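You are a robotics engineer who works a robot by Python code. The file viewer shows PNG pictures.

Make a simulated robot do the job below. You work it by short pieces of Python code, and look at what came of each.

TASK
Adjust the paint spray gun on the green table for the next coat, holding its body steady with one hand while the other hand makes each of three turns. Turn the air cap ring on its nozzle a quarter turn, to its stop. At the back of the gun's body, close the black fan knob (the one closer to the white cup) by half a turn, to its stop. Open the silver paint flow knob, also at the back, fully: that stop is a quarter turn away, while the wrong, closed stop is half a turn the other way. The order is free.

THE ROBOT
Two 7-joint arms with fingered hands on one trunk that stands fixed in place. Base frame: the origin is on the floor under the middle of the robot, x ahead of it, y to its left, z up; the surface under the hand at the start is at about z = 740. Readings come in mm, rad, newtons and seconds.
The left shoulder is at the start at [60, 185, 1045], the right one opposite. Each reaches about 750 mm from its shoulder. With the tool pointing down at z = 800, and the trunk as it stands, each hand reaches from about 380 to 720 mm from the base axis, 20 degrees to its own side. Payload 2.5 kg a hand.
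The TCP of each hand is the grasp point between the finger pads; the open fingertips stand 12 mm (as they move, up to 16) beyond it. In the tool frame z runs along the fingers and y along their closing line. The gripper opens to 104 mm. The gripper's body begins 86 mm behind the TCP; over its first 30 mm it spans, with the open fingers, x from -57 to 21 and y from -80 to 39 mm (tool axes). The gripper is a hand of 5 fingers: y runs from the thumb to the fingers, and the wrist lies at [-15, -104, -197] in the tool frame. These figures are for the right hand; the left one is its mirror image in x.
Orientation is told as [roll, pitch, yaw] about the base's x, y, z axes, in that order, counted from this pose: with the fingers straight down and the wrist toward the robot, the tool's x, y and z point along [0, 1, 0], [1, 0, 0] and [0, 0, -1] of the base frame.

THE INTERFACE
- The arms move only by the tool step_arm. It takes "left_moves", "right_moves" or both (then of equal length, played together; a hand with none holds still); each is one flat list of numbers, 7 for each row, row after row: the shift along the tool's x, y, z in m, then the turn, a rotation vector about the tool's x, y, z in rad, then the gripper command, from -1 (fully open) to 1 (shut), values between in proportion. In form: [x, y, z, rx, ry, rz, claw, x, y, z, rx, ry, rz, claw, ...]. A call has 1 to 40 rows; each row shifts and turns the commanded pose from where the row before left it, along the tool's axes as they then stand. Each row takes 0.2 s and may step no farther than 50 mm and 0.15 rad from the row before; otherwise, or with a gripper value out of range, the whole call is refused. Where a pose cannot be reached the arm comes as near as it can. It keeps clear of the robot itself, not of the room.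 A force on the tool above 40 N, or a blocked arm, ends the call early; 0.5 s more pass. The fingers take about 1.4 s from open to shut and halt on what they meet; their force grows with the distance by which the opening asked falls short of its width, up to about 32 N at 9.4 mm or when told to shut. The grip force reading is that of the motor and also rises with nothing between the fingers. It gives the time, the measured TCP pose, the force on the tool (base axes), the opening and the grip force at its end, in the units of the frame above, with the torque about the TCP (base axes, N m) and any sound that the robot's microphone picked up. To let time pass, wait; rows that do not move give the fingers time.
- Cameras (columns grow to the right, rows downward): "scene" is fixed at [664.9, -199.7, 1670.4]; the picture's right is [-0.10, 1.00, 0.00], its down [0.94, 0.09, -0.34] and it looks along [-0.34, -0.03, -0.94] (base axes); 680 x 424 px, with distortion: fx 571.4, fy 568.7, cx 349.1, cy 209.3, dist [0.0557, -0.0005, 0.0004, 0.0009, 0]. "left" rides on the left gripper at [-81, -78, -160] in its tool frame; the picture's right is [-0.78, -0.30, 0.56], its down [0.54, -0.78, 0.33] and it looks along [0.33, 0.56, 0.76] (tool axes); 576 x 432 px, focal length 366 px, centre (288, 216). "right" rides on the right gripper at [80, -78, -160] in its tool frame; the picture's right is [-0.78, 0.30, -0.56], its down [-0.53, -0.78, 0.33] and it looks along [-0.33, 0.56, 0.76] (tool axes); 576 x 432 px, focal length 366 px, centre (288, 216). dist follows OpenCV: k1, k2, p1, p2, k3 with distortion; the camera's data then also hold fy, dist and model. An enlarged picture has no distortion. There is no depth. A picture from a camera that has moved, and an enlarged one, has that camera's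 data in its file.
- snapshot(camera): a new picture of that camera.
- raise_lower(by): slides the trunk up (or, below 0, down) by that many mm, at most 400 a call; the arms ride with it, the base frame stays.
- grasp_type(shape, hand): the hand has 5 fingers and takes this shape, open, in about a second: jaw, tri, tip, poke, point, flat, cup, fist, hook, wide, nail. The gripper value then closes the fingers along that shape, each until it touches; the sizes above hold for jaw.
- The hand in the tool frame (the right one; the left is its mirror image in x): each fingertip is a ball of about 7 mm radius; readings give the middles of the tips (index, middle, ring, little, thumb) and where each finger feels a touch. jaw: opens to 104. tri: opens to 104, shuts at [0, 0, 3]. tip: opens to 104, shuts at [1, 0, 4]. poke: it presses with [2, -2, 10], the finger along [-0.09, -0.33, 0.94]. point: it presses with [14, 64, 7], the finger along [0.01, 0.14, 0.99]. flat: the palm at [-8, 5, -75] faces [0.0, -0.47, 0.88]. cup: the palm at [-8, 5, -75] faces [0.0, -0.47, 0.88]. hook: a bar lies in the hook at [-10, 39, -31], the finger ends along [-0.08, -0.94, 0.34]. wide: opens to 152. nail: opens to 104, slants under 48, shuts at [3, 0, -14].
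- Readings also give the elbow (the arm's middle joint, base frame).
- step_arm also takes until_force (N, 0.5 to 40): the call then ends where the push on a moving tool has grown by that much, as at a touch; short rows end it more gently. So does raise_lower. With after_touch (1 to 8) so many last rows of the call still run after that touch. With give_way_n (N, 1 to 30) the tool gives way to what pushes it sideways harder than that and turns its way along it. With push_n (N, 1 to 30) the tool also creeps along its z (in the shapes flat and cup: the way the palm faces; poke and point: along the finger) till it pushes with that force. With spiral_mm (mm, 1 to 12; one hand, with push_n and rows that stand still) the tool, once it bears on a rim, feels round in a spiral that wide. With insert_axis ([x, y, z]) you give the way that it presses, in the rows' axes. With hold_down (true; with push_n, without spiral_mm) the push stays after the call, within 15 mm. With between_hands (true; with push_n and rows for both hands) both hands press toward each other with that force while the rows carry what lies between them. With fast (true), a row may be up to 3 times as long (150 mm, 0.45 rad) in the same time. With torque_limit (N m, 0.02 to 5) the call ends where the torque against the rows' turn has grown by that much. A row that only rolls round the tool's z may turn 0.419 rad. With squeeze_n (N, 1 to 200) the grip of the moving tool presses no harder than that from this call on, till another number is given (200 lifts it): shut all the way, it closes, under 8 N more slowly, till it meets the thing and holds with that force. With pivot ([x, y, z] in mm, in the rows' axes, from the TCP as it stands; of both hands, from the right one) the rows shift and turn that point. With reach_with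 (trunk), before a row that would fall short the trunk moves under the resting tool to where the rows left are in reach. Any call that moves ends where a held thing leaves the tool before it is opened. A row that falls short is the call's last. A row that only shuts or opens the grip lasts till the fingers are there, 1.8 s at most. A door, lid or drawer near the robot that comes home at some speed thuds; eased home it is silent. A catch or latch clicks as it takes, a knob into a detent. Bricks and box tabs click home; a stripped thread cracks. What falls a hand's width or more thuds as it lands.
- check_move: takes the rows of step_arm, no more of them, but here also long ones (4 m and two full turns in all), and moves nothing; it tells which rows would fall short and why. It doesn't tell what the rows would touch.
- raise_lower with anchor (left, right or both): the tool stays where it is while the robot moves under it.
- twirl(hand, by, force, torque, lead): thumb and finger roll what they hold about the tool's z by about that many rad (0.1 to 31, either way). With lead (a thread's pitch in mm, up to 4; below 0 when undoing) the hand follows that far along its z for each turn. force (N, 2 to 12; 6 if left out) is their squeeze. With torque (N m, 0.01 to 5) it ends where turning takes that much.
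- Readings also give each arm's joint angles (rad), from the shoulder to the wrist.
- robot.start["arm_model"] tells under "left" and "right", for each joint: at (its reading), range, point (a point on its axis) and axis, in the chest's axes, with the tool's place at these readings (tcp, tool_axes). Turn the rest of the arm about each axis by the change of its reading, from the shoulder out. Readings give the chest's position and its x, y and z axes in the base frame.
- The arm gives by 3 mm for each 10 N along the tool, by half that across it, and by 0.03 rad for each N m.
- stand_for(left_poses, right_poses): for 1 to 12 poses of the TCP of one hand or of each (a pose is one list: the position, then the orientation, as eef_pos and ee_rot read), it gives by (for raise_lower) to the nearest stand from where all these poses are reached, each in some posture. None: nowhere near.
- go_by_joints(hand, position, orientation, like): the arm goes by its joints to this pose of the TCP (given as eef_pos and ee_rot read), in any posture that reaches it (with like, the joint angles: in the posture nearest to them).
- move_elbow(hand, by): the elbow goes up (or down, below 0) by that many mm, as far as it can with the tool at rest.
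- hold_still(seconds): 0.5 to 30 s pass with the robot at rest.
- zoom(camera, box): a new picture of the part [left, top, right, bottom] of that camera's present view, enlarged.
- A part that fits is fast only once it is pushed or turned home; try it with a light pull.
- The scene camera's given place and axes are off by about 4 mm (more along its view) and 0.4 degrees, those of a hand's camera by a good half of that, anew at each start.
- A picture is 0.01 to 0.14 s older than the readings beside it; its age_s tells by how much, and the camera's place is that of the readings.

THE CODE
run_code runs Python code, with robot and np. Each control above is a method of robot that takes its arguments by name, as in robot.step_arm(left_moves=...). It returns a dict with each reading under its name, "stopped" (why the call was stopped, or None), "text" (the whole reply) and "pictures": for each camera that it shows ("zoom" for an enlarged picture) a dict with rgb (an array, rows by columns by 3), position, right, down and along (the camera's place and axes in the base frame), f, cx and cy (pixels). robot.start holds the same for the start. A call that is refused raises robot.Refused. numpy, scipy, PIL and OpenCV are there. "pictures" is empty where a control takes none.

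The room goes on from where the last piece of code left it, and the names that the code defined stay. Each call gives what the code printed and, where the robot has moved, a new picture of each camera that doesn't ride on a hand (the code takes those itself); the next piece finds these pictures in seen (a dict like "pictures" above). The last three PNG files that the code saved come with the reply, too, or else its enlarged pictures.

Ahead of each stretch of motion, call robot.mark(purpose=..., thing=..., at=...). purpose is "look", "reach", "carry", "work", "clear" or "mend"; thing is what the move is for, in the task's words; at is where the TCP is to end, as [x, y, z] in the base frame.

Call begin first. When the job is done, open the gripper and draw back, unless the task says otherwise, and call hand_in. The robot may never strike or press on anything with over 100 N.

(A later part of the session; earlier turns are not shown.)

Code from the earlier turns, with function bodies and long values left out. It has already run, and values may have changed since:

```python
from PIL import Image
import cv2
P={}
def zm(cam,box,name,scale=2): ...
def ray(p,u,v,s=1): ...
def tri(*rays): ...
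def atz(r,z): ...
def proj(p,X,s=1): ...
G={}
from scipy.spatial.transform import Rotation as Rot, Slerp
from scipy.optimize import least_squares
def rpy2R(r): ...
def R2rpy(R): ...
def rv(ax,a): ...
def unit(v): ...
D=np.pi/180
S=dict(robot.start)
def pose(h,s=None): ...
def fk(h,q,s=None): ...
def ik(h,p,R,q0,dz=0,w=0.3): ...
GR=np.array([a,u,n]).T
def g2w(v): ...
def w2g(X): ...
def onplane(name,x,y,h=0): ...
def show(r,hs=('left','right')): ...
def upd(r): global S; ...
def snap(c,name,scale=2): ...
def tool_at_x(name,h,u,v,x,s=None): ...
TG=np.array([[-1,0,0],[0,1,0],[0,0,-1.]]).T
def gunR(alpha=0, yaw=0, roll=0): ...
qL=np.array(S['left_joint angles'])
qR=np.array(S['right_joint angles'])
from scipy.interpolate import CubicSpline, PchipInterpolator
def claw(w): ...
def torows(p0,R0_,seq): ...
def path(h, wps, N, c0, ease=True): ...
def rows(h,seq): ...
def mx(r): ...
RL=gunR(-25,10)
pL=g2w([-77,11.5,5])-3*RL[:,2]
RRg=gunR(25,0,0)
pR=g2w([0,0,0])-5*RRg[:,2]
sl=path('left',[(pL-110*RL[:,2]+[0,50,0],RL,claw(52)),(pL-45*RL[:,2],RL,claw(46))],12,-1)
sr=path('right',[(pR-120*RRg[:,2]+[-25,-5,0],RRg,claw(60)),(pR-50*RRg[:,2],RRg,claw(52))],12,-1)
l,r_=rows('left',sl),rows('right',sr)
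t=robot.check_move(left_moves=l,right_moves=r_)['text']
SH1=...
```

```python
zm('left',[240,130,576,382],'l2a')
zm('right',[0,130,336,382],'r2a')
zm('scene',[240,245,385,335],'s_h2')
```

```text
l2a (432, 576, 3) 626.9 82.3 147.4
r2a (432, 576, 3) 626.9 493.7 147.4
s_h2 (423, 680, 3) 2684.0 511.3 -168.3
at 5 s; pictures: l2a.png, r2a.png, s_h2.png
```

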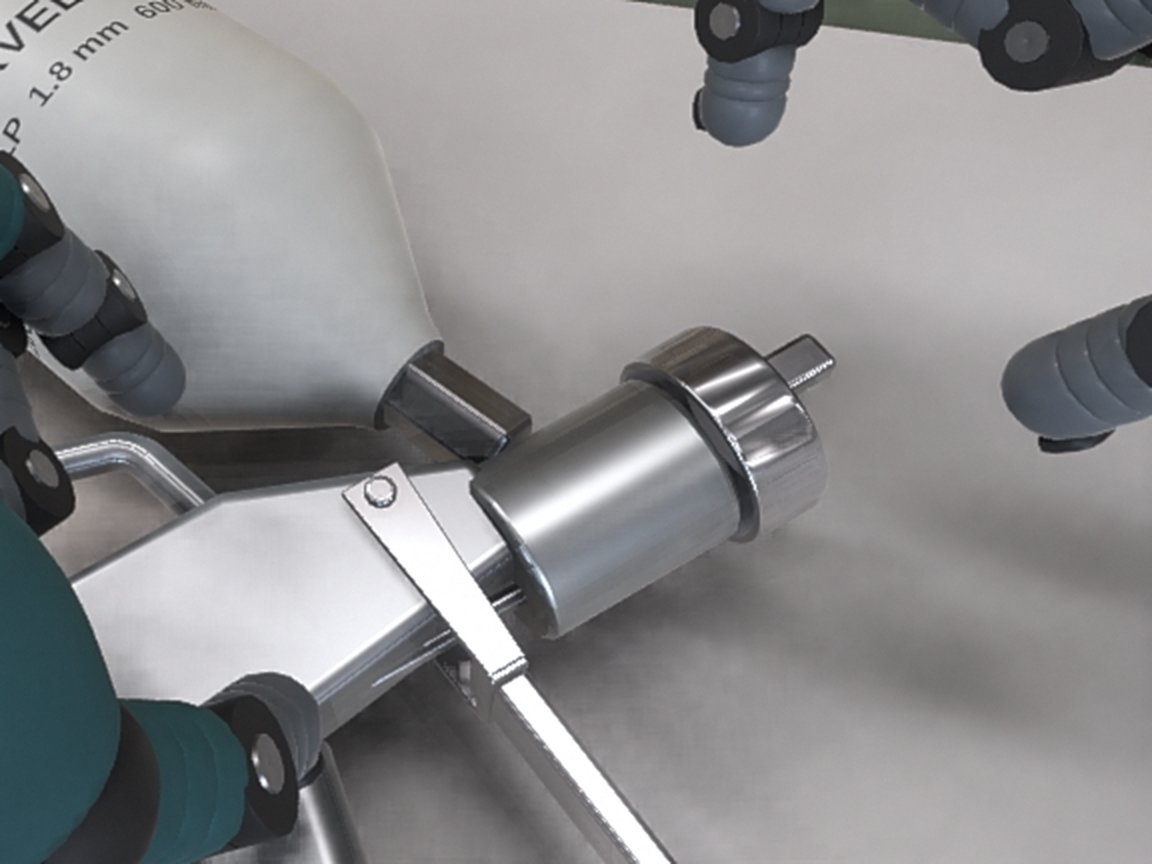

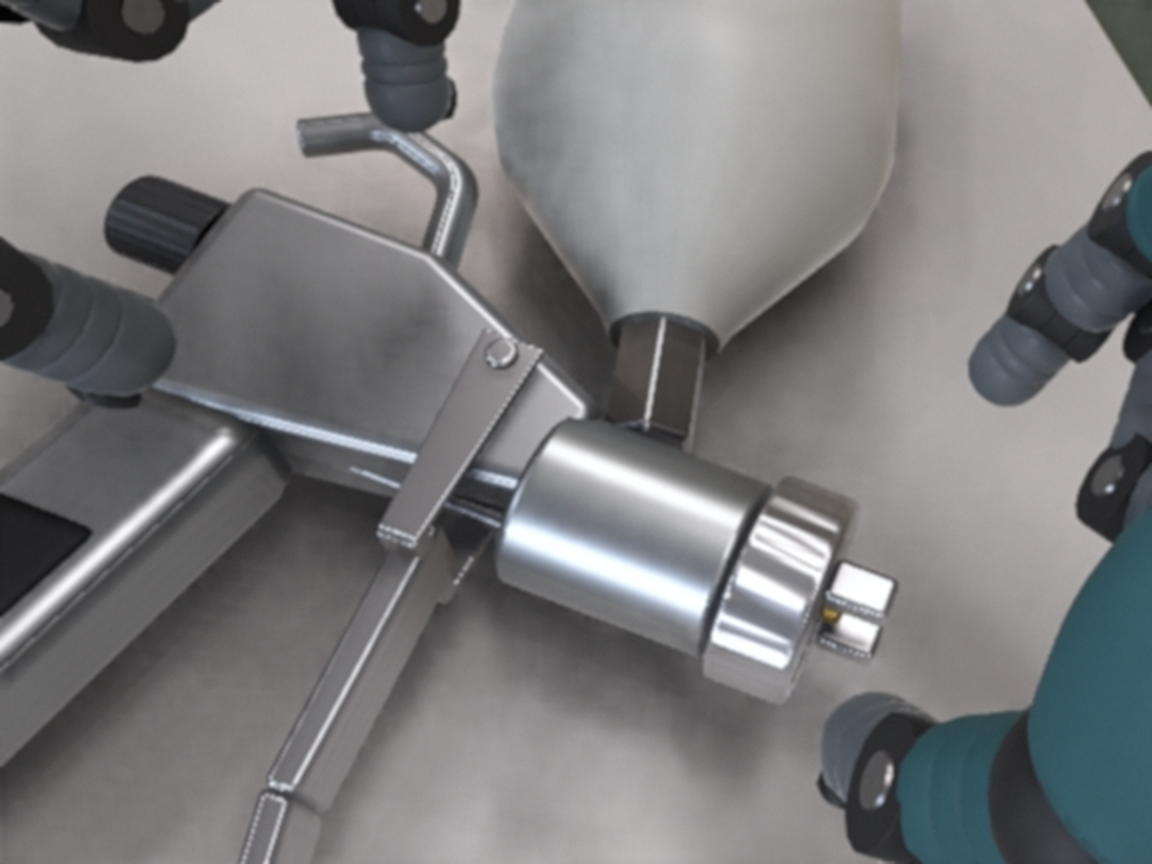

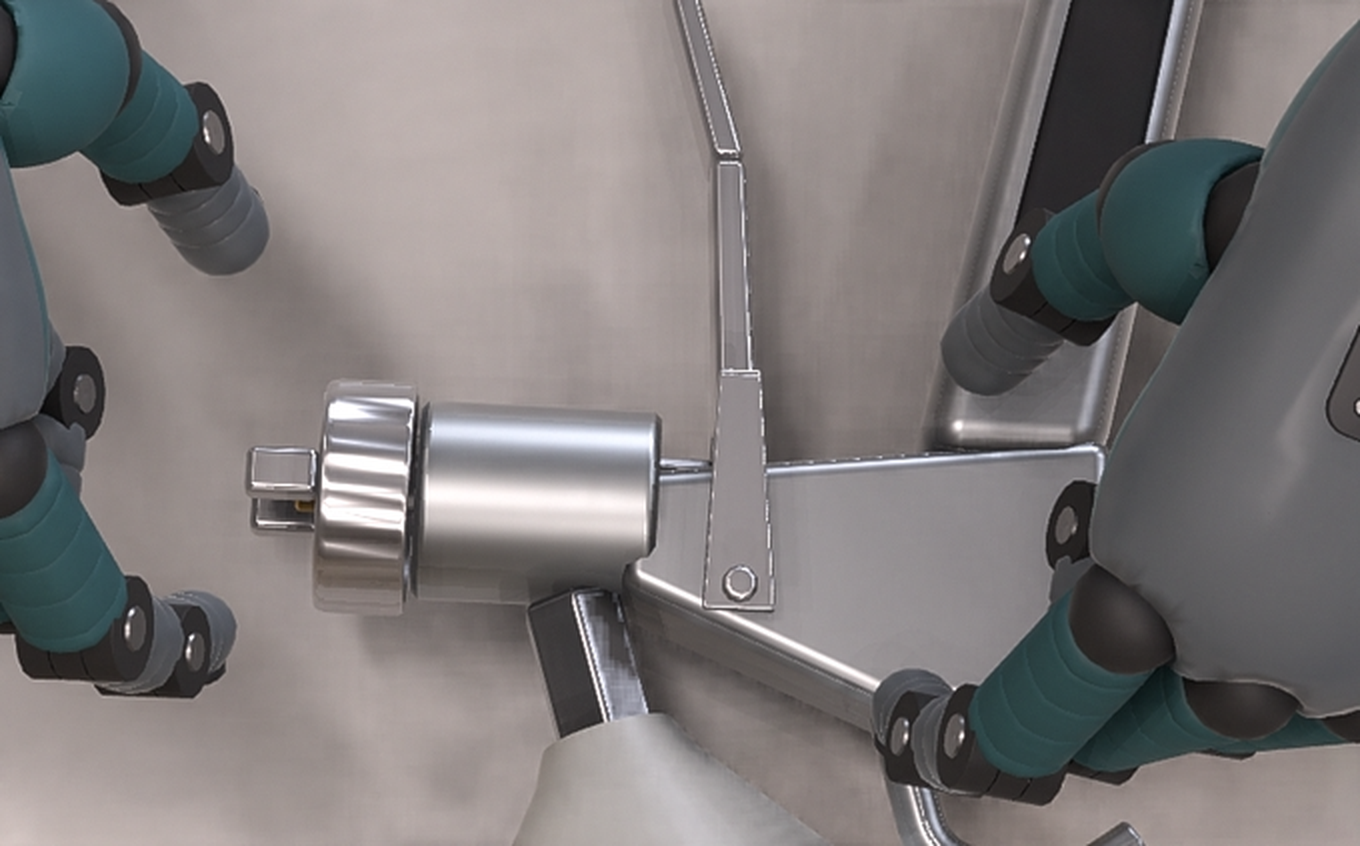

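```python
def tipw(h,i,s): p,R=pose(h,s); return p+R@np.array(s[h+'_fingertips'][i])
known={'Li':tipw('left',0,SH1),'Lt':tipw('left',4,SH1),'Ri':tipw('right',0,SH1),'Rt':tipw('right',4,SH1)}
OBS={'Li':[('l2a',147,378),('r2a',409,91),('s_h2',911,708)],
 'Lt':[('l2a',272,720),('r2a',122,344),('s_h2',988,348)],
 'Ri':[('l2a',742,105),('r2a',1007,368),('s_h2',198,628)],
 'Rt':[('l2a',1050,390),('r2a',873,743),('s_h2',222,228)],
 'pivot':[('s_a',950,508),('r_c',260,88),('l2a',380,490),('r2a',500,352)],
 'yoke1':[('s_a',902,542),('r_c',336,102),('l2a',398,463),('r2a',541,349)],
 'yoke2':[('s_a',994,543),('r_c',218,41),('l2a',343,494),('r2a',486,329)],
 'horn_up_ctr':[('s_a',362,362),('r_c',942,638),('r2a',863,588),('l2a',797,359)],
 'dot':[('s_cup',622,492),('r_cup',394,203),('l2a',55,90)],
 'tkink':[('s_h2',729,156),('r_a',512,735),('r2a',277,790),('left2',877,790)],
 'body_back_top':[('s_b',692,533),('r_b',846,287),('r2a',259,195)],
 'body_top_kink':[('s_b',412,522),('r_a',618,283),('r2a',428,258),('l2a',220,500)],
 'hook_end':[('s_b',740,720),('r_b',890,173),('r2a',301,138)],
 'ring':[('s_a',471,399),('r_c',778,633),('r2a',783,590),('l2a',725,432)],
 'black':[('s_b',795,500.5),('r_b',636,327),('r2a',166,226)],
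 'silver':[('s_b',828,315),('r_b',429,489)],
 'body_back_bot':[('s_b',688,222),('r_b',597,602)],
 'trigger_tip':[('s_c',378,540),('right0',163,403)],
 'k1':[('s_k1',490,398),('r_k1',438,615)],'k3':[('s_k1',638,716),('r_k1',370,212)],
 'k4':[('s_l',708,520),('left0',944,798)],
 'k6':[('r_cup',868,267),('right2',602,208),('left2',79,154)],
 'door':[('r_cup',987,76),('right2',636,134),('left2',497,146)],
}
def camof(n): return {'s':'scene','l':'left','r':'right'}[n[0]]
CC={c:np.zeros(6) for c in('scene','left','right')}
def corr(p,c):
    B=np.array([p['right'],p['down'],p['along']]).T; B2=B@Rot.from_rotvec(c[3:]).as_matrix()
    q=dict(p); q['position']=np.array(p['position'])+B@c[:3]; q['right'],q['down'],q['along']=B2.T; return q
def PC(n): return corr(P[n],CC[camof(n)])
def bundle(OBS,known):
    names=list(OBS); X0=np.array([tri(*[ray(P[n],u,v,2) for n,u,v in OBS[k]])[0] if k not in known else known[k] for k in names])
    def f(x):
        cs={c:x[6*i:6*i+6] for i,c in enumerate(CC)}; X=x[18:].reshape(-1,3); res=[]
        pc={n:corr(P[n],cs[camof(n)]) for k in names for n,_,_ in OBS[k]}
        for k,Xk in zip(names,X):
            for n,u,v in OBS[k]:
                o,d=ray(pc[n],u,v,2); res+=list(np.cross(Xk-o,d)/(0.5+np.linalg.norm(Xk-o)/1500))
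            if k in known: res+=list((Xk-known[k])/0.6)
        for c,sg in (('scene',1),('left',.6),('right',.6)): res+=list(cs[c][:3]/(3*sg))+list(cs[c][3:]/(0.005*sg))
        return np.array(res)
    r=least_squares(f,np.r_[np.zeros(18),X0.ravel()],x_scale='jac')
    for i,c in enumerate(CC): CC[c]=r.x[6*i:6*i+6]
    return dict(zip(names,r.x[18:].reshape(-1,3)))
B1=bundle(OBS,known); print(CC)
for k,X in B1.items(): print(k,X,(X-known[k]) if k in known else (X-G[k] if k in G else ''),[round(float(np.linalg.norm(np.cross(X-ray(PC(n),u,v,2)[0],ray(PC(n),u,v,2)[1]))),1) for n,u,v in OBS[k]])
```

```text
{'scene': array([ 1.192,  1.351,  1.737,  0.006, -0.001, -0.003]), 'left': array([  1.956, -30.424, -11.62 ,  -0.122,  -0.015,  -0.016]), 'right': array([-11.139,   3.481,  11.163,   0.013,   0.017,   0.   ])}
Li [ 535.111 -227.243  828.098] [-1.054  1.031  0.189] [3.3, 3.6, 3.7]
Lt [ 475.072 -223.099  822.941] [-0.394 -0.566  0.367] [1.3, 0.8, 2.0]
Ri [ 535.066 -340.005  836.559] [-1.159  2.26   0.882] [6.6, 7.5, 2.7]
Rt [ 469.629 -346.039  834.806] [0.185 1.694 2.961] [8.3, 7.7, 1.1]
pivot [ 510.422 -259.745  803.025] [-4.094  0.449  4.958] [0.7, 3.1, 1.4, 2.5]
yoke1 [ 514.541 -265.064  802.455]  [1.4, 3.1, 1.2, 2.7]
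yoke2 [ 514.129 -253.981  800.032]  [0.4, 3.1, 1.0, 2.0]
horn_up_ctr [ 498.589 -334.222  811.8  ] [-5.353  3.268 10.862] [3.2, 3.9, 5.1, 4.1]
dot [ 607.86  -234.712  829.998] [-1.986  1.848  0.485] [3.0, 3.8, 3.6]
tkink [ 435.066 -272.384  797.756]  [4.3, 2.9, 4.2, 4.2]
body_back_top [ 521.444 -201.913  791.998] [-4.015 -2.228  2.899] [1.5, 2.0, 0.9]
body_top_kink [ 525.236 -234.142  793.404] [-2.859  1.415  1.812] [2.1, 4.2, 1.4, 2.4]
hook_end [ 542.325 -193.471  782.389] [-4.556 -2.032  3.347] [1.4, 2.5, 1.3]
ring [ 497.885 -322.423  797.047] [-6.457  2.508 12.176] [4.3, 3.3, 4.5, 2.9]
black [ 513.205 -188.737  781.144] [-4.536 -2.253  5.307] [1.5, 3.0, 1.8]
silver [ 489.814 -187.717  775.021] [-2.888 -3.424  2.342] [2.4, 1.3]
body_back_bot [ 481.867 -206.779  787.365] [-2.963 -3.027  2.382] [2.2, 1.2]
trigger_tip [ 405.107 -286.031  785.512] [-1.641 -1.645  7.936] [2.2, 1.0]
k1 [ 519.044 -553.878  751.218] [-2.037  6.091  7.408] [0.9, 0.5]
k3 [ 567.537 -516.519  759.45 ] [-2.999  4.777  6.268] [0.3, 0.2]
k4 [419.505  43.599 596.866] [ -35.972   27.564 -130.542] [0.3, 0.2]
k6 [ 165.618 -336.514 1184.314]  [25.4, 25.2, 23.6]
door [ 842.81  -277.145  749.075]  [10.1, 8.1, 14.7]
at 5 s; pictures: none, as the robot has not moved
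```

```python
OBS['k6']=OBS['k6'][:2]; OBS['door']=OBS['door'][:2]
B1=bundle(OBS,known); print(CC)
for k,X in B1.items(): print(k,X,(X-known[k]) if k in known else (X-G[k] if k in G else ''),[round(float(np.linalg.norm(np.cross(X-ray(PC(n),u,v,2)[0],ray(PC(n),u,v,2)[1]))),1) for n,u,v in OBS[k]])
```

```text
{'scene': array([ 1.074, -0.825, -5.432,  0.002, -0.001, -0.002]), 'left': array([ 1.168,  0.043, -0.587, -0.   ,  0.001, -0.001]), 'right': array([ 2.133,  0.491,  1.574,  0.004, -0.005, -0.001])}
Li [ 535.681 -228.06   828.109] [-0.483  0.214  0.2  ] [0.3, 0.7, 1.4]
Lt [ 475.61  -222.892  822.826] [ 0.145 -0.359  0.252] [0.6, 0.2, 0.4]
Ri [ 535.744 -342.174  835.865] [-0.481  0.091  0.188] [0.7, 0.4, 1.6]
Rt [ 469.993 -347.471  831.613] [ 0.549  0.261 -0.231] [0.9, 0.5, 0.2]
pivot [ 513.056 -259.947  800.974] [-1.46   0.246  2.907] [0.1, 0.3, 0.1, 0.2]
yoke1 [ 517.367 -265.462  800.167]  [0.5, 0.2, 0.3, 0.3]
yoke2 [ 516.642 -254.255  798.614]  [0.2, 0.2, 0.1, 0.2]
horn_up_ctr [ 502.718 -337.302  804.236] [-1.224  0.189  3.298] [0.7, 0.5, 0.2, 0.2]
dot [ 608.626 -236.23   831.049] [-1.221  0.33   1.536] [0.2, 0.3, 0.2]
tkink [ 438.372 -271.046  786.192]  [0.4, 0.6, 0.3, 0.7]
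body_back_top [ 524.201 -199.627  791.228] [-1.258  0.058  2.129] [0.1, 0.3, 0.2]
body_top_kink [ 527.092 -234.809  794.184] [-1.003  0.748  2.593] [0.6, 0.7, 0.2, 0.6]
hook_end [ 545.296 -191.037  781.808] [-1.585  0.401  2.766] [0.4, 0.1, 0.2]
ring [ 502.122 -324.835  789.64 ] [-2.22   0.096  4.769] [1.3, 0.1, 0.4, 0.5]
black [ 515.299 -185.837  780.208] [-2.442  0.648  4.371] [1.8, 0.7, 1.0]
silver [ 491.254 -184.193  775.627] [-1.448  0.099  2.948] [0.4, 0.2]
body_back_bot [ 483.416 -203.75   787.996] [-1.415  0.003  3.013] [0.2, 0.1]
trigger_tip [ 405.635 -284.774  782.296] [-1.113 -0.388  4.72 ] [0.9, 0.4]
k1 [ 520.463 -558.872  746.988] [-0.618  1.097  3.179] [0.6, 0.3]
k3 [ 569.807 -520.383  755.793] [-0.728  0.913  2.611] [0.5, 0.3]
k4 [454.779  14.058 738.693] [-0.699 -1.977 11.284] [0.4, 0.2]
k6 [ 768.442 -287.086  753.724]  [0.2, 0.2]
door [ 820.017 -283.632  774.579]  [0.0, 0.0]
at 5 s; pictures: none, as the robot has not moved
```

```python
GO=G['ring']+np.array([-1.4,0.2,3.1])
def circ(a,u,n,r,N=48): t=np.linspace(0,2*np.pi,N+1); return np.array([[a,u+r*np.cos(x),n+r*np.sin(x)] for x in t])
MODEL=[circ(7.2,0,0,19),circ(-7.2,0,0,19),circ(-9,0,0,16),circ(-48,0,0,16),circ(-127.5,0,0,9.5),circ(-155,0,0,9.5),circ(-126.5,25,0,8.7),circ(-146,25,0,8.7),
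 np.array([[-44,-2,12],[-122,-9,12],[-122,32.5,12],[-86,32.3,12],[-44,14,12]])]
def overlay(name,out=None,extra=(),scale=2,frame=None):
    p=PC(name); im=np.array(Image.fromarray(p['rgb']).resize((p['rgb'].shape[1]*scale,p['rgb'].shape[0]*scale),Image.LANCZOS))
    f=frame or g2w
    for m in MODEL:
        pts=np.array([proj(p,f(v),scale) for v in m]); cv2.polylines(im,[np.round(pts*8).astype(np.int32)],False,(255,0,0),1,cv2.LINE_AA,3)
    for X in extra: cv2.circle(im,tuple(int(x) for x in proj(p,X,scale)),4,(0,255,0),-1)
    Image.fromarray(im).save((out or name+'_o')+'.png')
for n_ in('l2a','r2a','s_h2'): overlay(n_,extra=list(known.values()))
```

```text
at 5 s; pictures: l2a_o.png, r2a_o.png, s_h2_o.png
```

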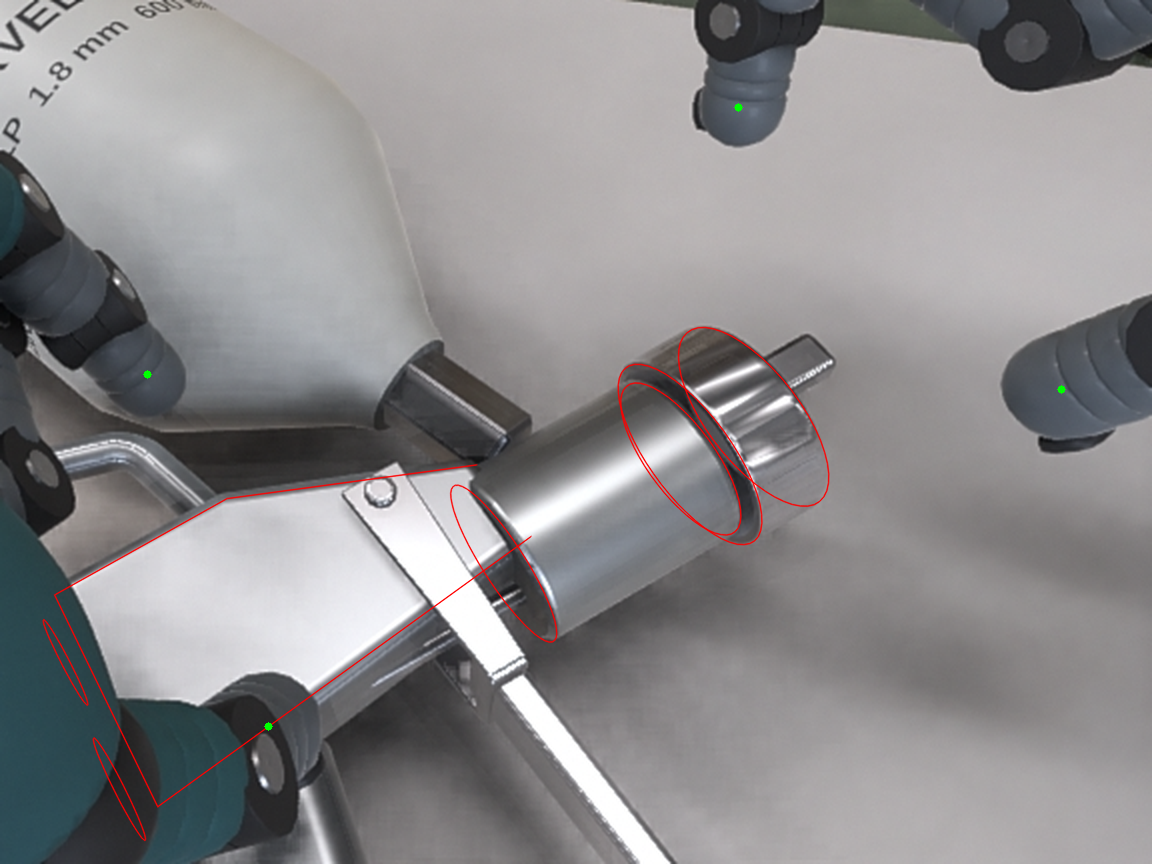

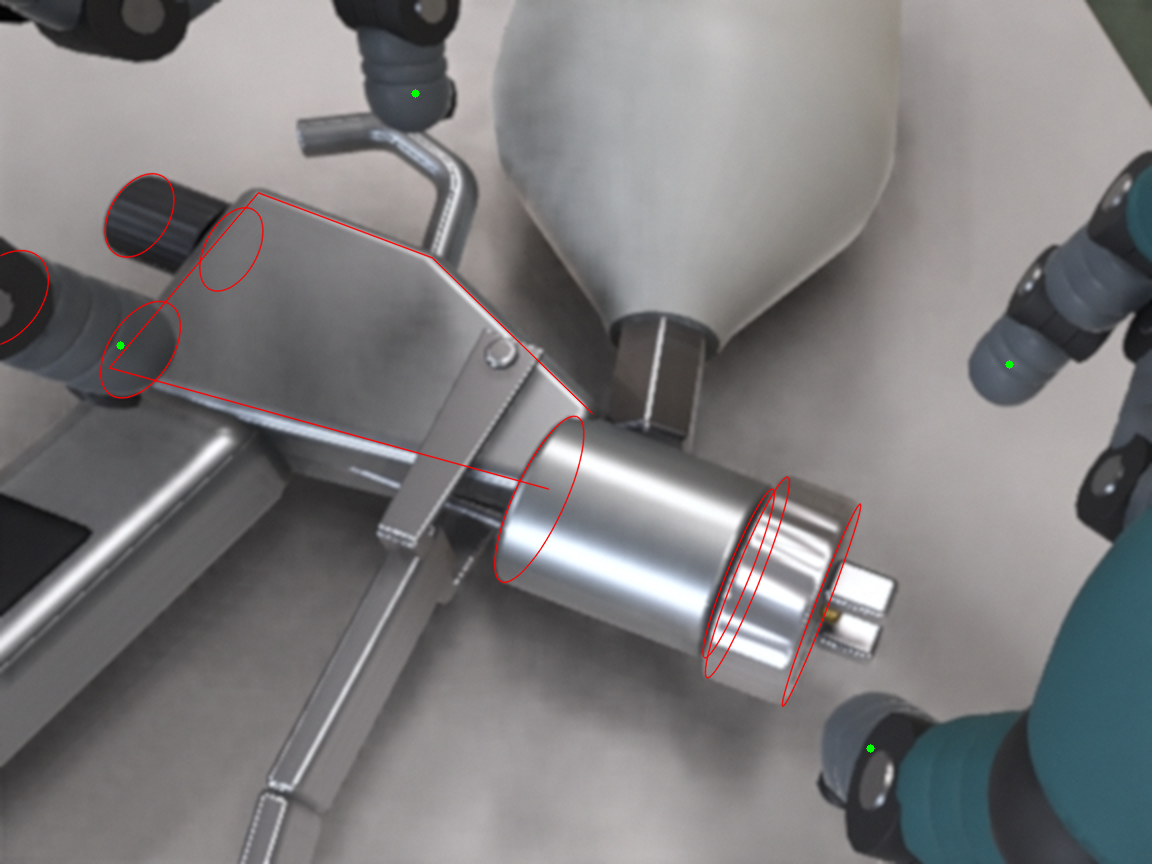

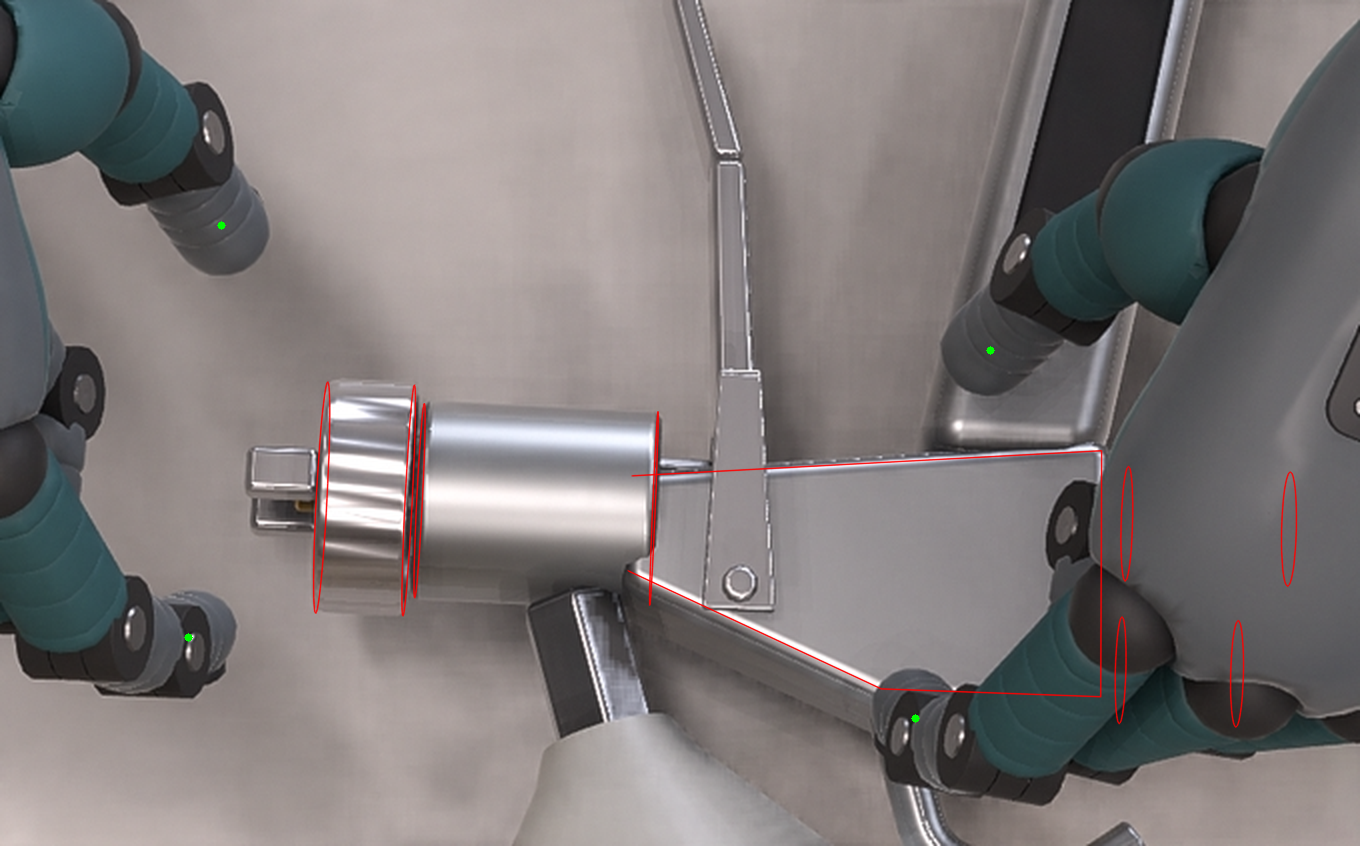

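```python
pL=g2w([-77,11.7,4.5])-3.5*RL[:,2]; pR=g2w([0,0,0])-5*RRg[:,2]
sl=path('left',[(pL-22*RL[:,2],RL,claw(46)),(pL,RL,claw(46))],8,claw(46))
sr=path('right',[(pR-25*RRg[:,2],RRg,claw(52)),(pR,RRg,claw(52))],8,claw(52))
l,r_=rows('left',sl),rows('right',sr)
t=robot.check_move(left_moves=l,right_moves=r_)['text']; print(t.split('\n')[0])
if t.startswith('every row'):
    r=upd(robot.step_arm(left_moves=l,right_moves=r_,until_force=6)); show(r)
    for h in('left','right'): print(h,[w2g(tipw(h,i,S)) for i in(0,4)])
    q=snap('left','left3');q=snap('right','right3'); zm('scene',[240,245,385,335],'s_h3')
```

```text
every row is in reach
t 7.5 stopped stopped in row 6 (left hand): the force on the tool changed by as much as was asked; the commanded pose now lies on the row's line, as far along as the tool got
left pos [507.0, -237.4, 804.7] rot [-0.509, -0.1, -0.087] F [-0.6, 0.5, 0.7] T [0.0, 0.04, -0.01] w 45.1 ff 0.0
   tips [[-0.3, 30.2, 3.7], [8.8, -5.4, -46.6], [25.0, -7.4, -54.6], [35.8, -7.1, -62.1], [-0.8, -30.7, 4.3]] q [1.311, -0.138, -1.559, 1.197, 0.607, -0.915, 1.67]
right pos [503.3, -329.7, 808.8] rot [0.35, -0.077, 0.094] F [0.4, -0.3, -0.1] T [-0.02, 0.02, -0.01] w 51.8 ff 0.0
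   tips [[-0.4, 32.9, 4.5], [-8.5, -3.3, -46.9], [-25.5, -7.3, -54.3], [-36.1, -8.4, -62.4], [0.2, -34.2, 3.3]] q [-0.972, 1.943, 0.517, 1.511, 2.473, -0.419, -0.349]
   left joints allow a turn about the tool's z of : [0.698, -0.524]
   right joints allow a turn about the tool's z of : [0.698, -0.175]
   stopped in row 6 (left hand) : the force on the tool changed by as much as was asked; the commanded pose now lies on the row's line, as far along as the tool got
left [array([-77.81 ,  42.553,  20.147]), array([-87.825, -17.518,  19.393])]
right [array([ 5.059, 34.444, 15.96 ]), array([  5.34 , -32.653,  17.416])]
s_h3 (423, 680, 3) 2684.0 511.3 -168.3
at 8 s; pictures: scene, left3.png, right3.png, s_h3.png
```

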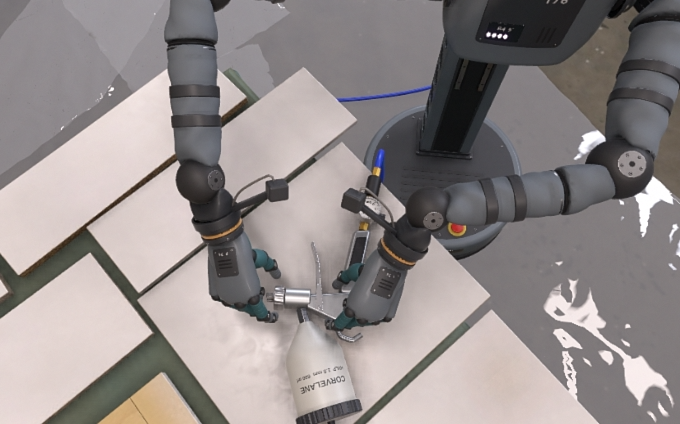

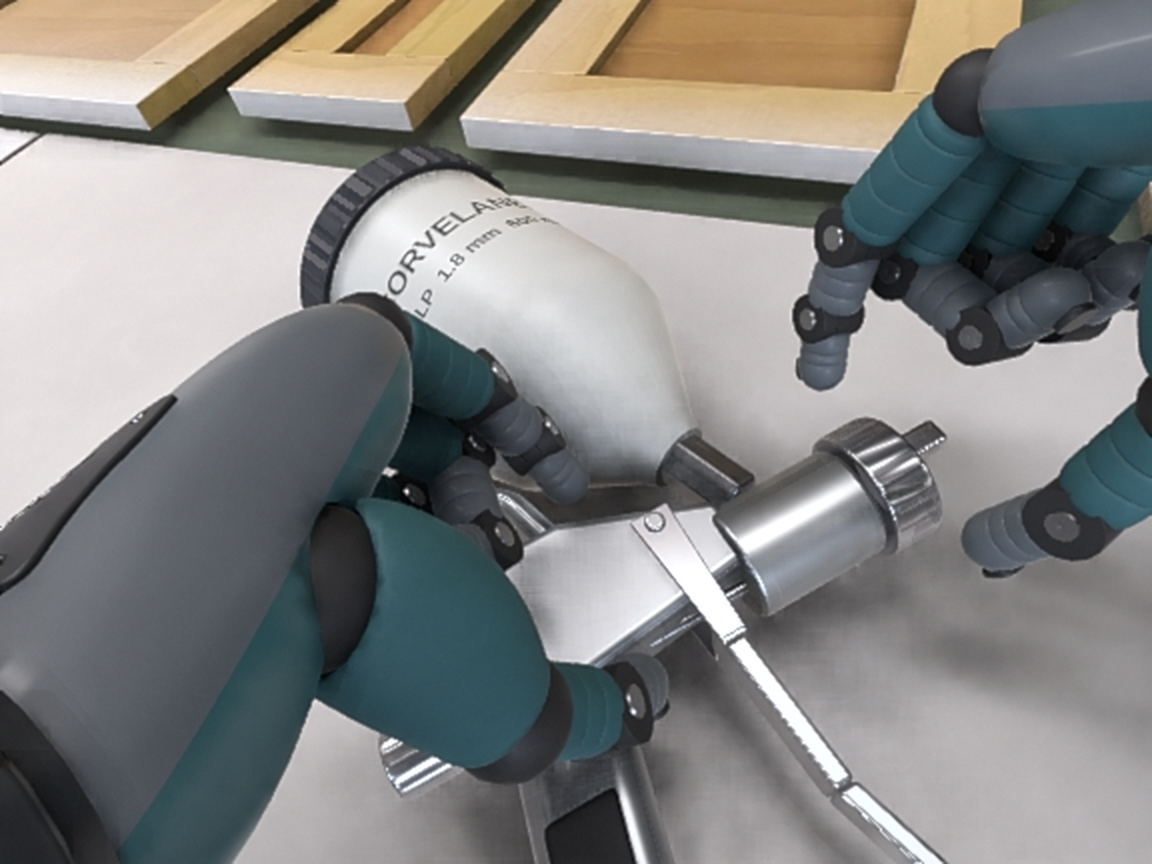

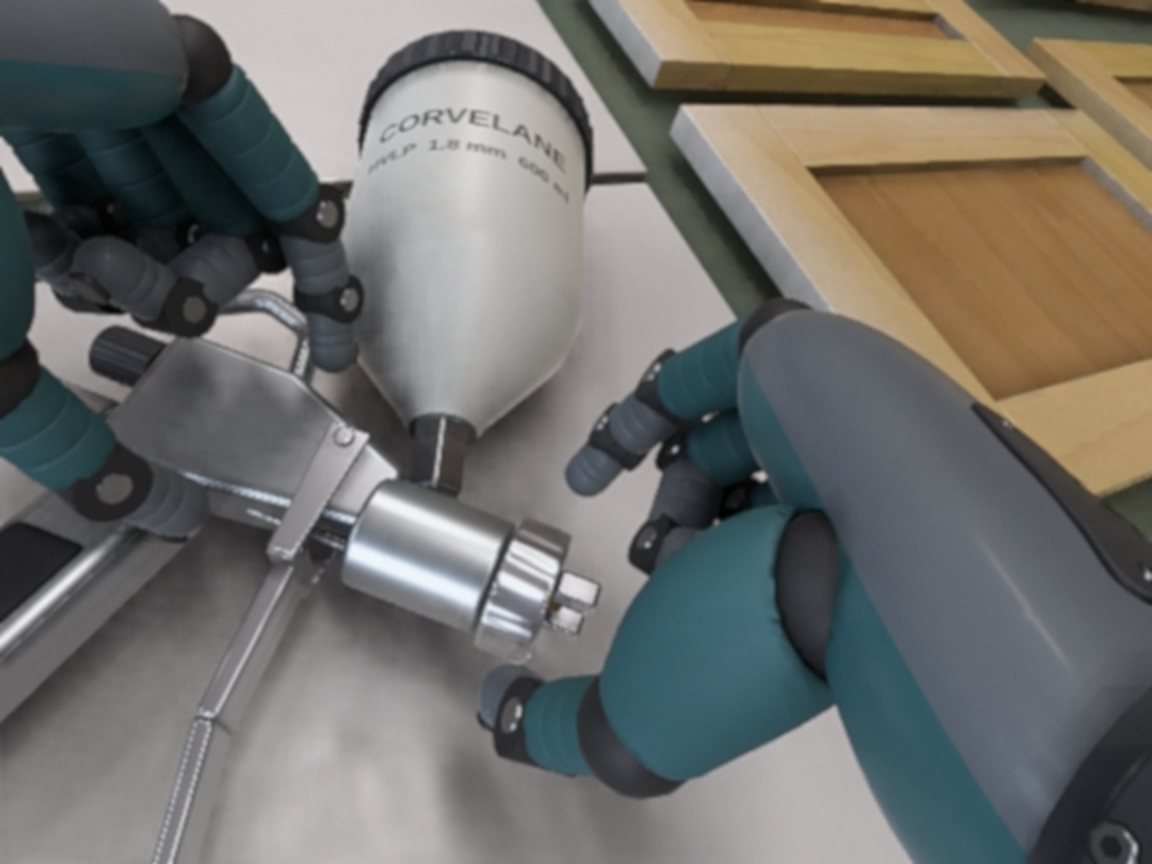

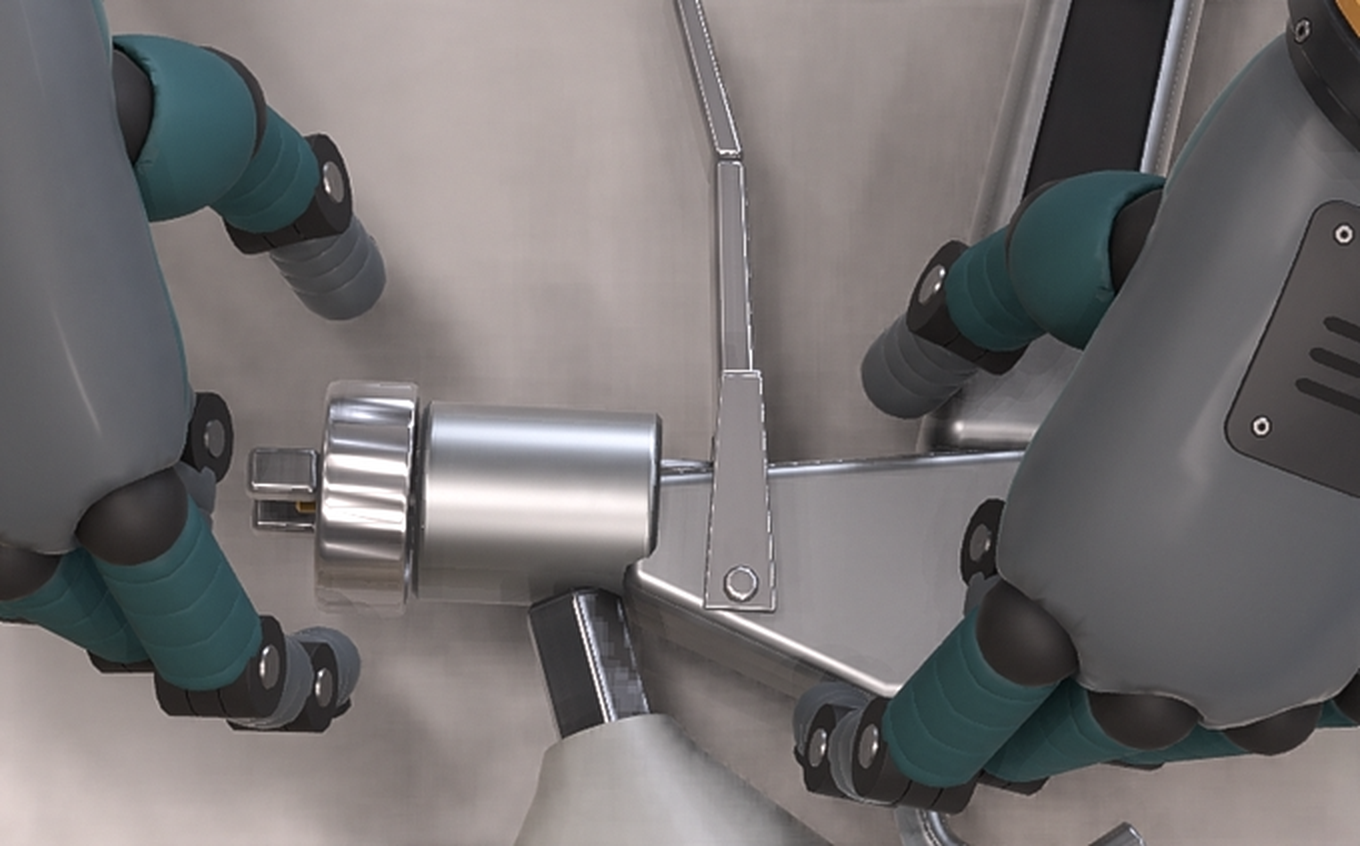

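```python
RL=gunR(-21,6); pL=g2w([-75,10.7,5])-3.5*RL[:,2]
sl=path('left',[(pL-12*RL[:,2],RL,claw(43)),(pL,RL,claw(42))],5,claw(46))
sr=path('right',[(pR-12*RRg[:,2],RRg,claw(50)),(pR,RRg,claw(48))],5,claw(52))
l,r_=rows('left',sl),rows('right',sr)
t=robot.check_move(left_moves=l,right_moves=r_)['text']; print(t.split('\n')[0])
if t.startswith('every row'):
    r=upd(robot.step_arm(left_moves=l,right_moves=r_,until_force=6)); show(r)
    for h in('left','right'): print(h,[w2g(tipw(h,i,S)) for i in(0,4)])
    q=snap('left','left3');q=snap('right','right3'); zm('scene',[240,245,385,335],'s_h3')
```

```text
every row is in reach
t 10.0 stopped None
left pos [506.6, -244.7, 790.2] rot [-0.44, -0.082, -0.015] F [0.3, -0.7, -1.1] T [0.03, 0.03, 0.01] w 43.5 ff 0.1
   tips [[0.2, 30.0, 4.0], [8.8, -5.4, -46.6], [25.0, -7.4, -54.6], [36.5, -8.4, -62.0], [0.0, -28.4, 2.5]] q [1.302, -0.25, -1.576, 1.073, 0.59, -0.998, 1.695]
right pos [500.0, -324.2, 793.2] rot [0.353, -0.086, 0.095] F [-0.5, 0.0, 0.5] T [-0.01, -0.01, 0.03] w 49.7 ff 0.1
   tips [[0.9, 30.7, 4.2], [-8.5, -3.3, -46.9], [-25.5, -7.3, -54.3], [-36.1, -8.4, -62.4], [1.2, -33.7, 2.7]] q [-1.035, 1.934, 0.543, 1.527, 2.487, -0.368, -0.382]
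   left joints allow a turn about the tool's z of : [0.698, -0.175]
   right joints allow a turn about the tool's z of : [0.524, 0.0]
left [array([-74.635,  40.622,   4.238]), array([-81.038, -17.418,   6.042])]
right [array([-3.074, 28.25 ,  2.297]), array([ -2.388, -36.156,   3.309])]
s_h3 (423, 680, 3) 2684.0 511.3 -168.3
at 10 s; pictures: scene, left3.png, right3.png, s_h3.png
```

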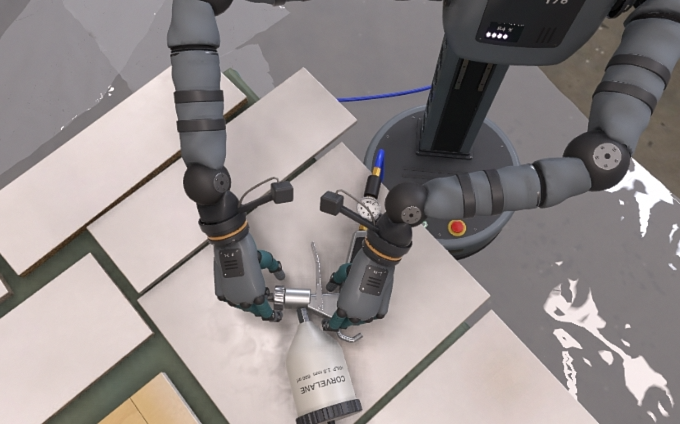

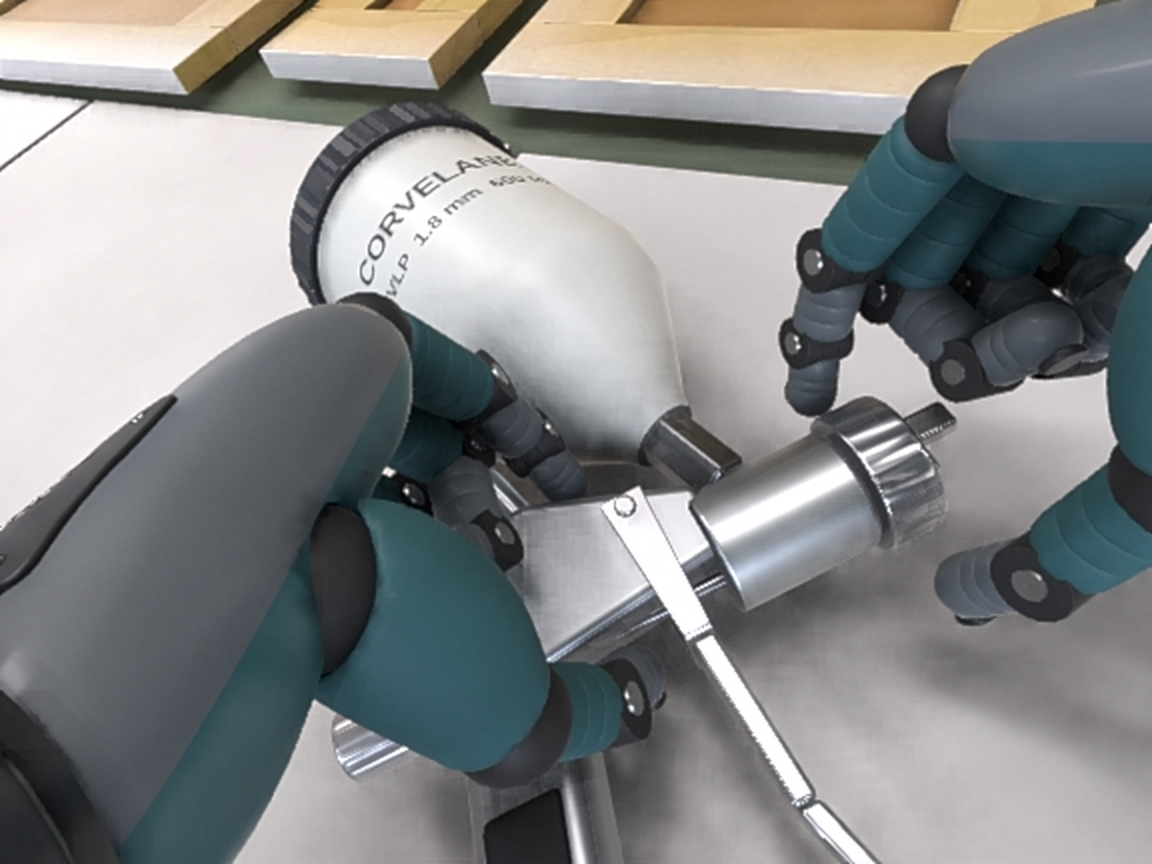

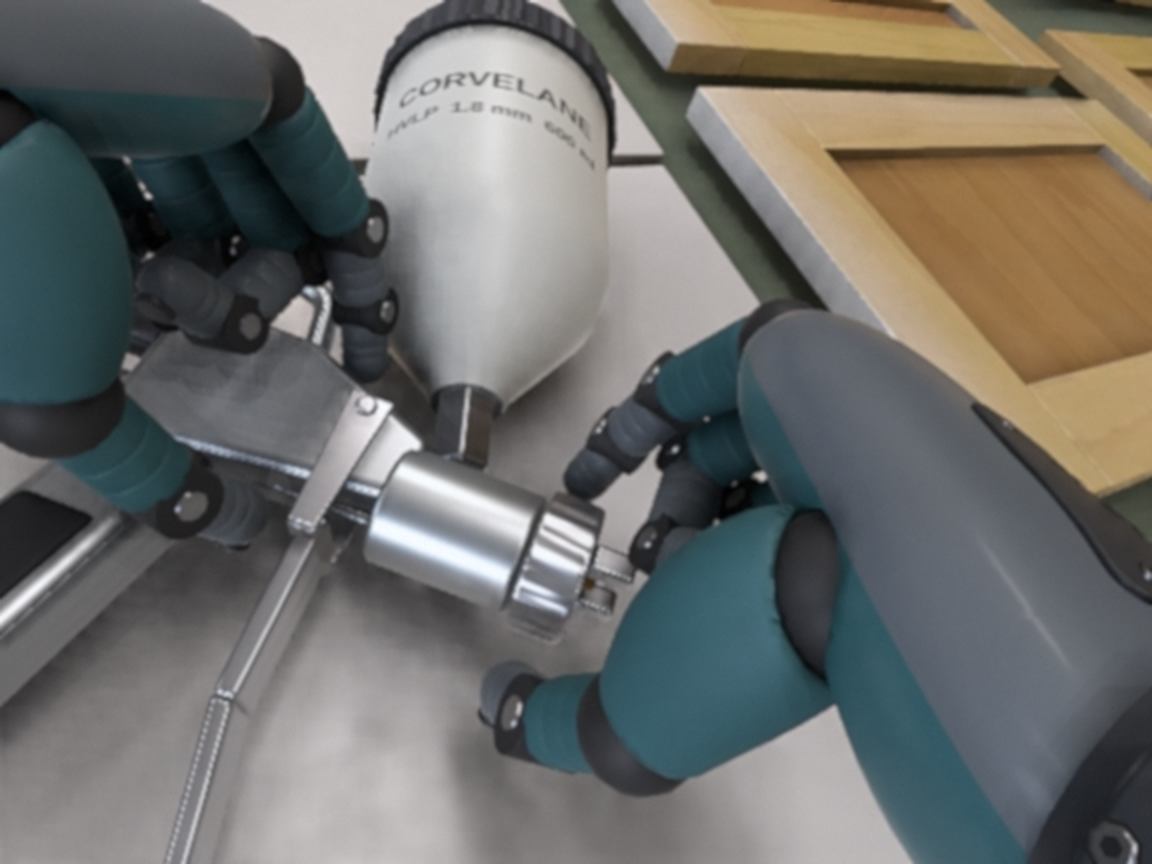

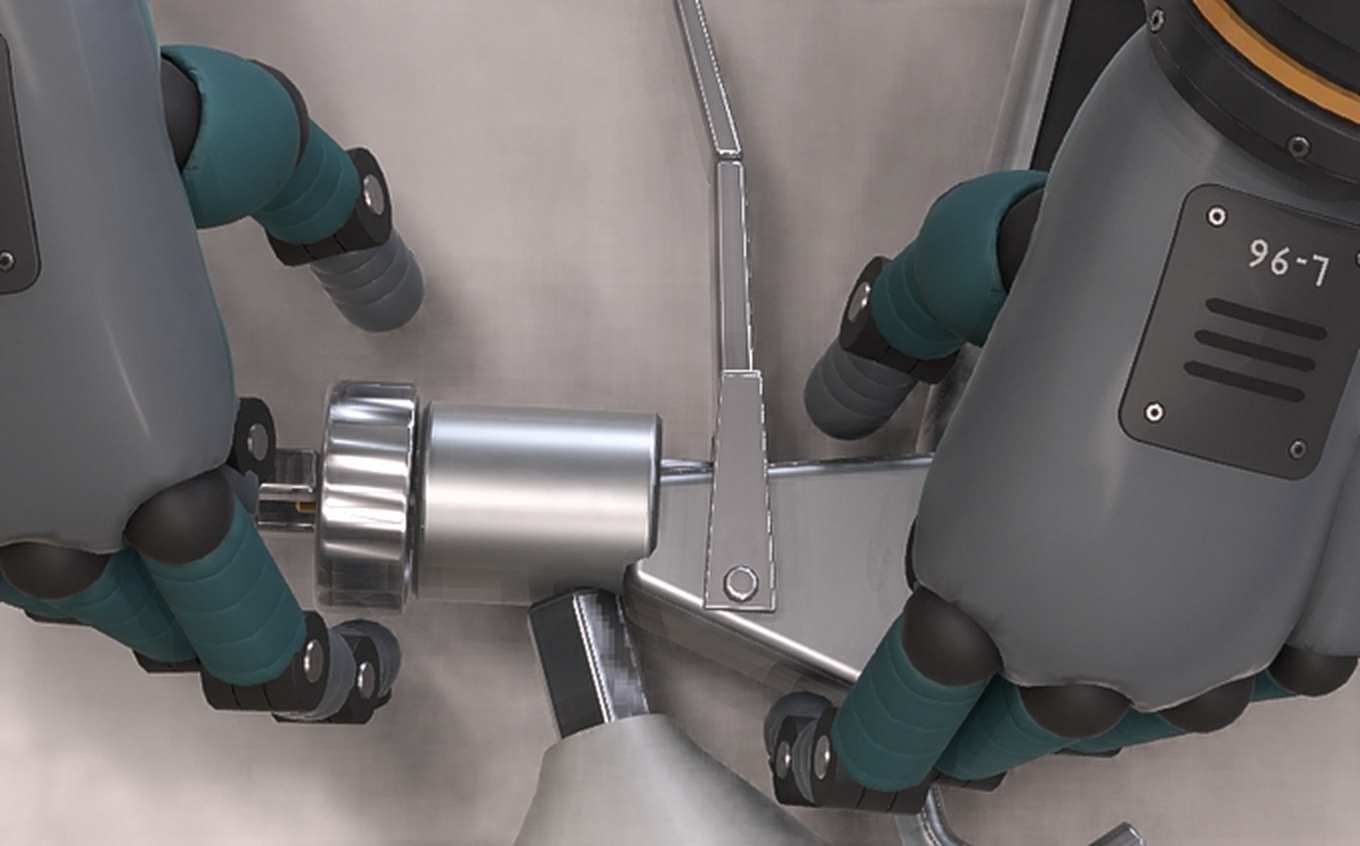

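```python
robot.mark(purpose='work',thing="spray gun's body (hold it steady)",at=[float(x) for x in pose('left')[0]])
r=upd(robot.step_arm(left_moves=[0,0,0,0,0,0,1],squeeze_n=22)); show(r,['left'])
print([w2g(tipw('left',i,S)) for i in(0,4)])
zm('scene',[240,245,385,335],'s_h4'); overlay('s_h4')
```

```text
t 11.3 stopped None
left pos [507.0, -244.6, 789.9] rot [-0.44, -0.082, -0.013] F [1.2, 0.5, -0.1] T [0.03, -0.04, 0.05] w 35.0 ff 11.6
   tips [[-1.3, 24.6, 3.8], [9.1, -4.4, -52.6], [25.9, -7.2, -60.1], [36.1, -6.2, -66.7], [-0.8, -22.6, 2.4]] q [1.302, -0.25, -1.576, 1.073, 0.59, -0.998, 1.696]
   left_mean force : [0.68, -0.25, 0.01]
   left_touch : [[0.5, 20.7, 3.0], None, None, None, [1.2, -17.5, 1.8]]
   right_mean force : [-0.43, 0.04, 0.11]
   left joints allow a turn about the tool's z of : [0.698, -0.175]
[array([-74.011,  35.51 ,   4.666]), array([-79.774, -11.34 ,   6.058])]
s_h4 (423, 680, 3) 2684.0 511.3 -168.3
at 11 s; pictures: scene, s_h4.png, s_h4_o.png
```

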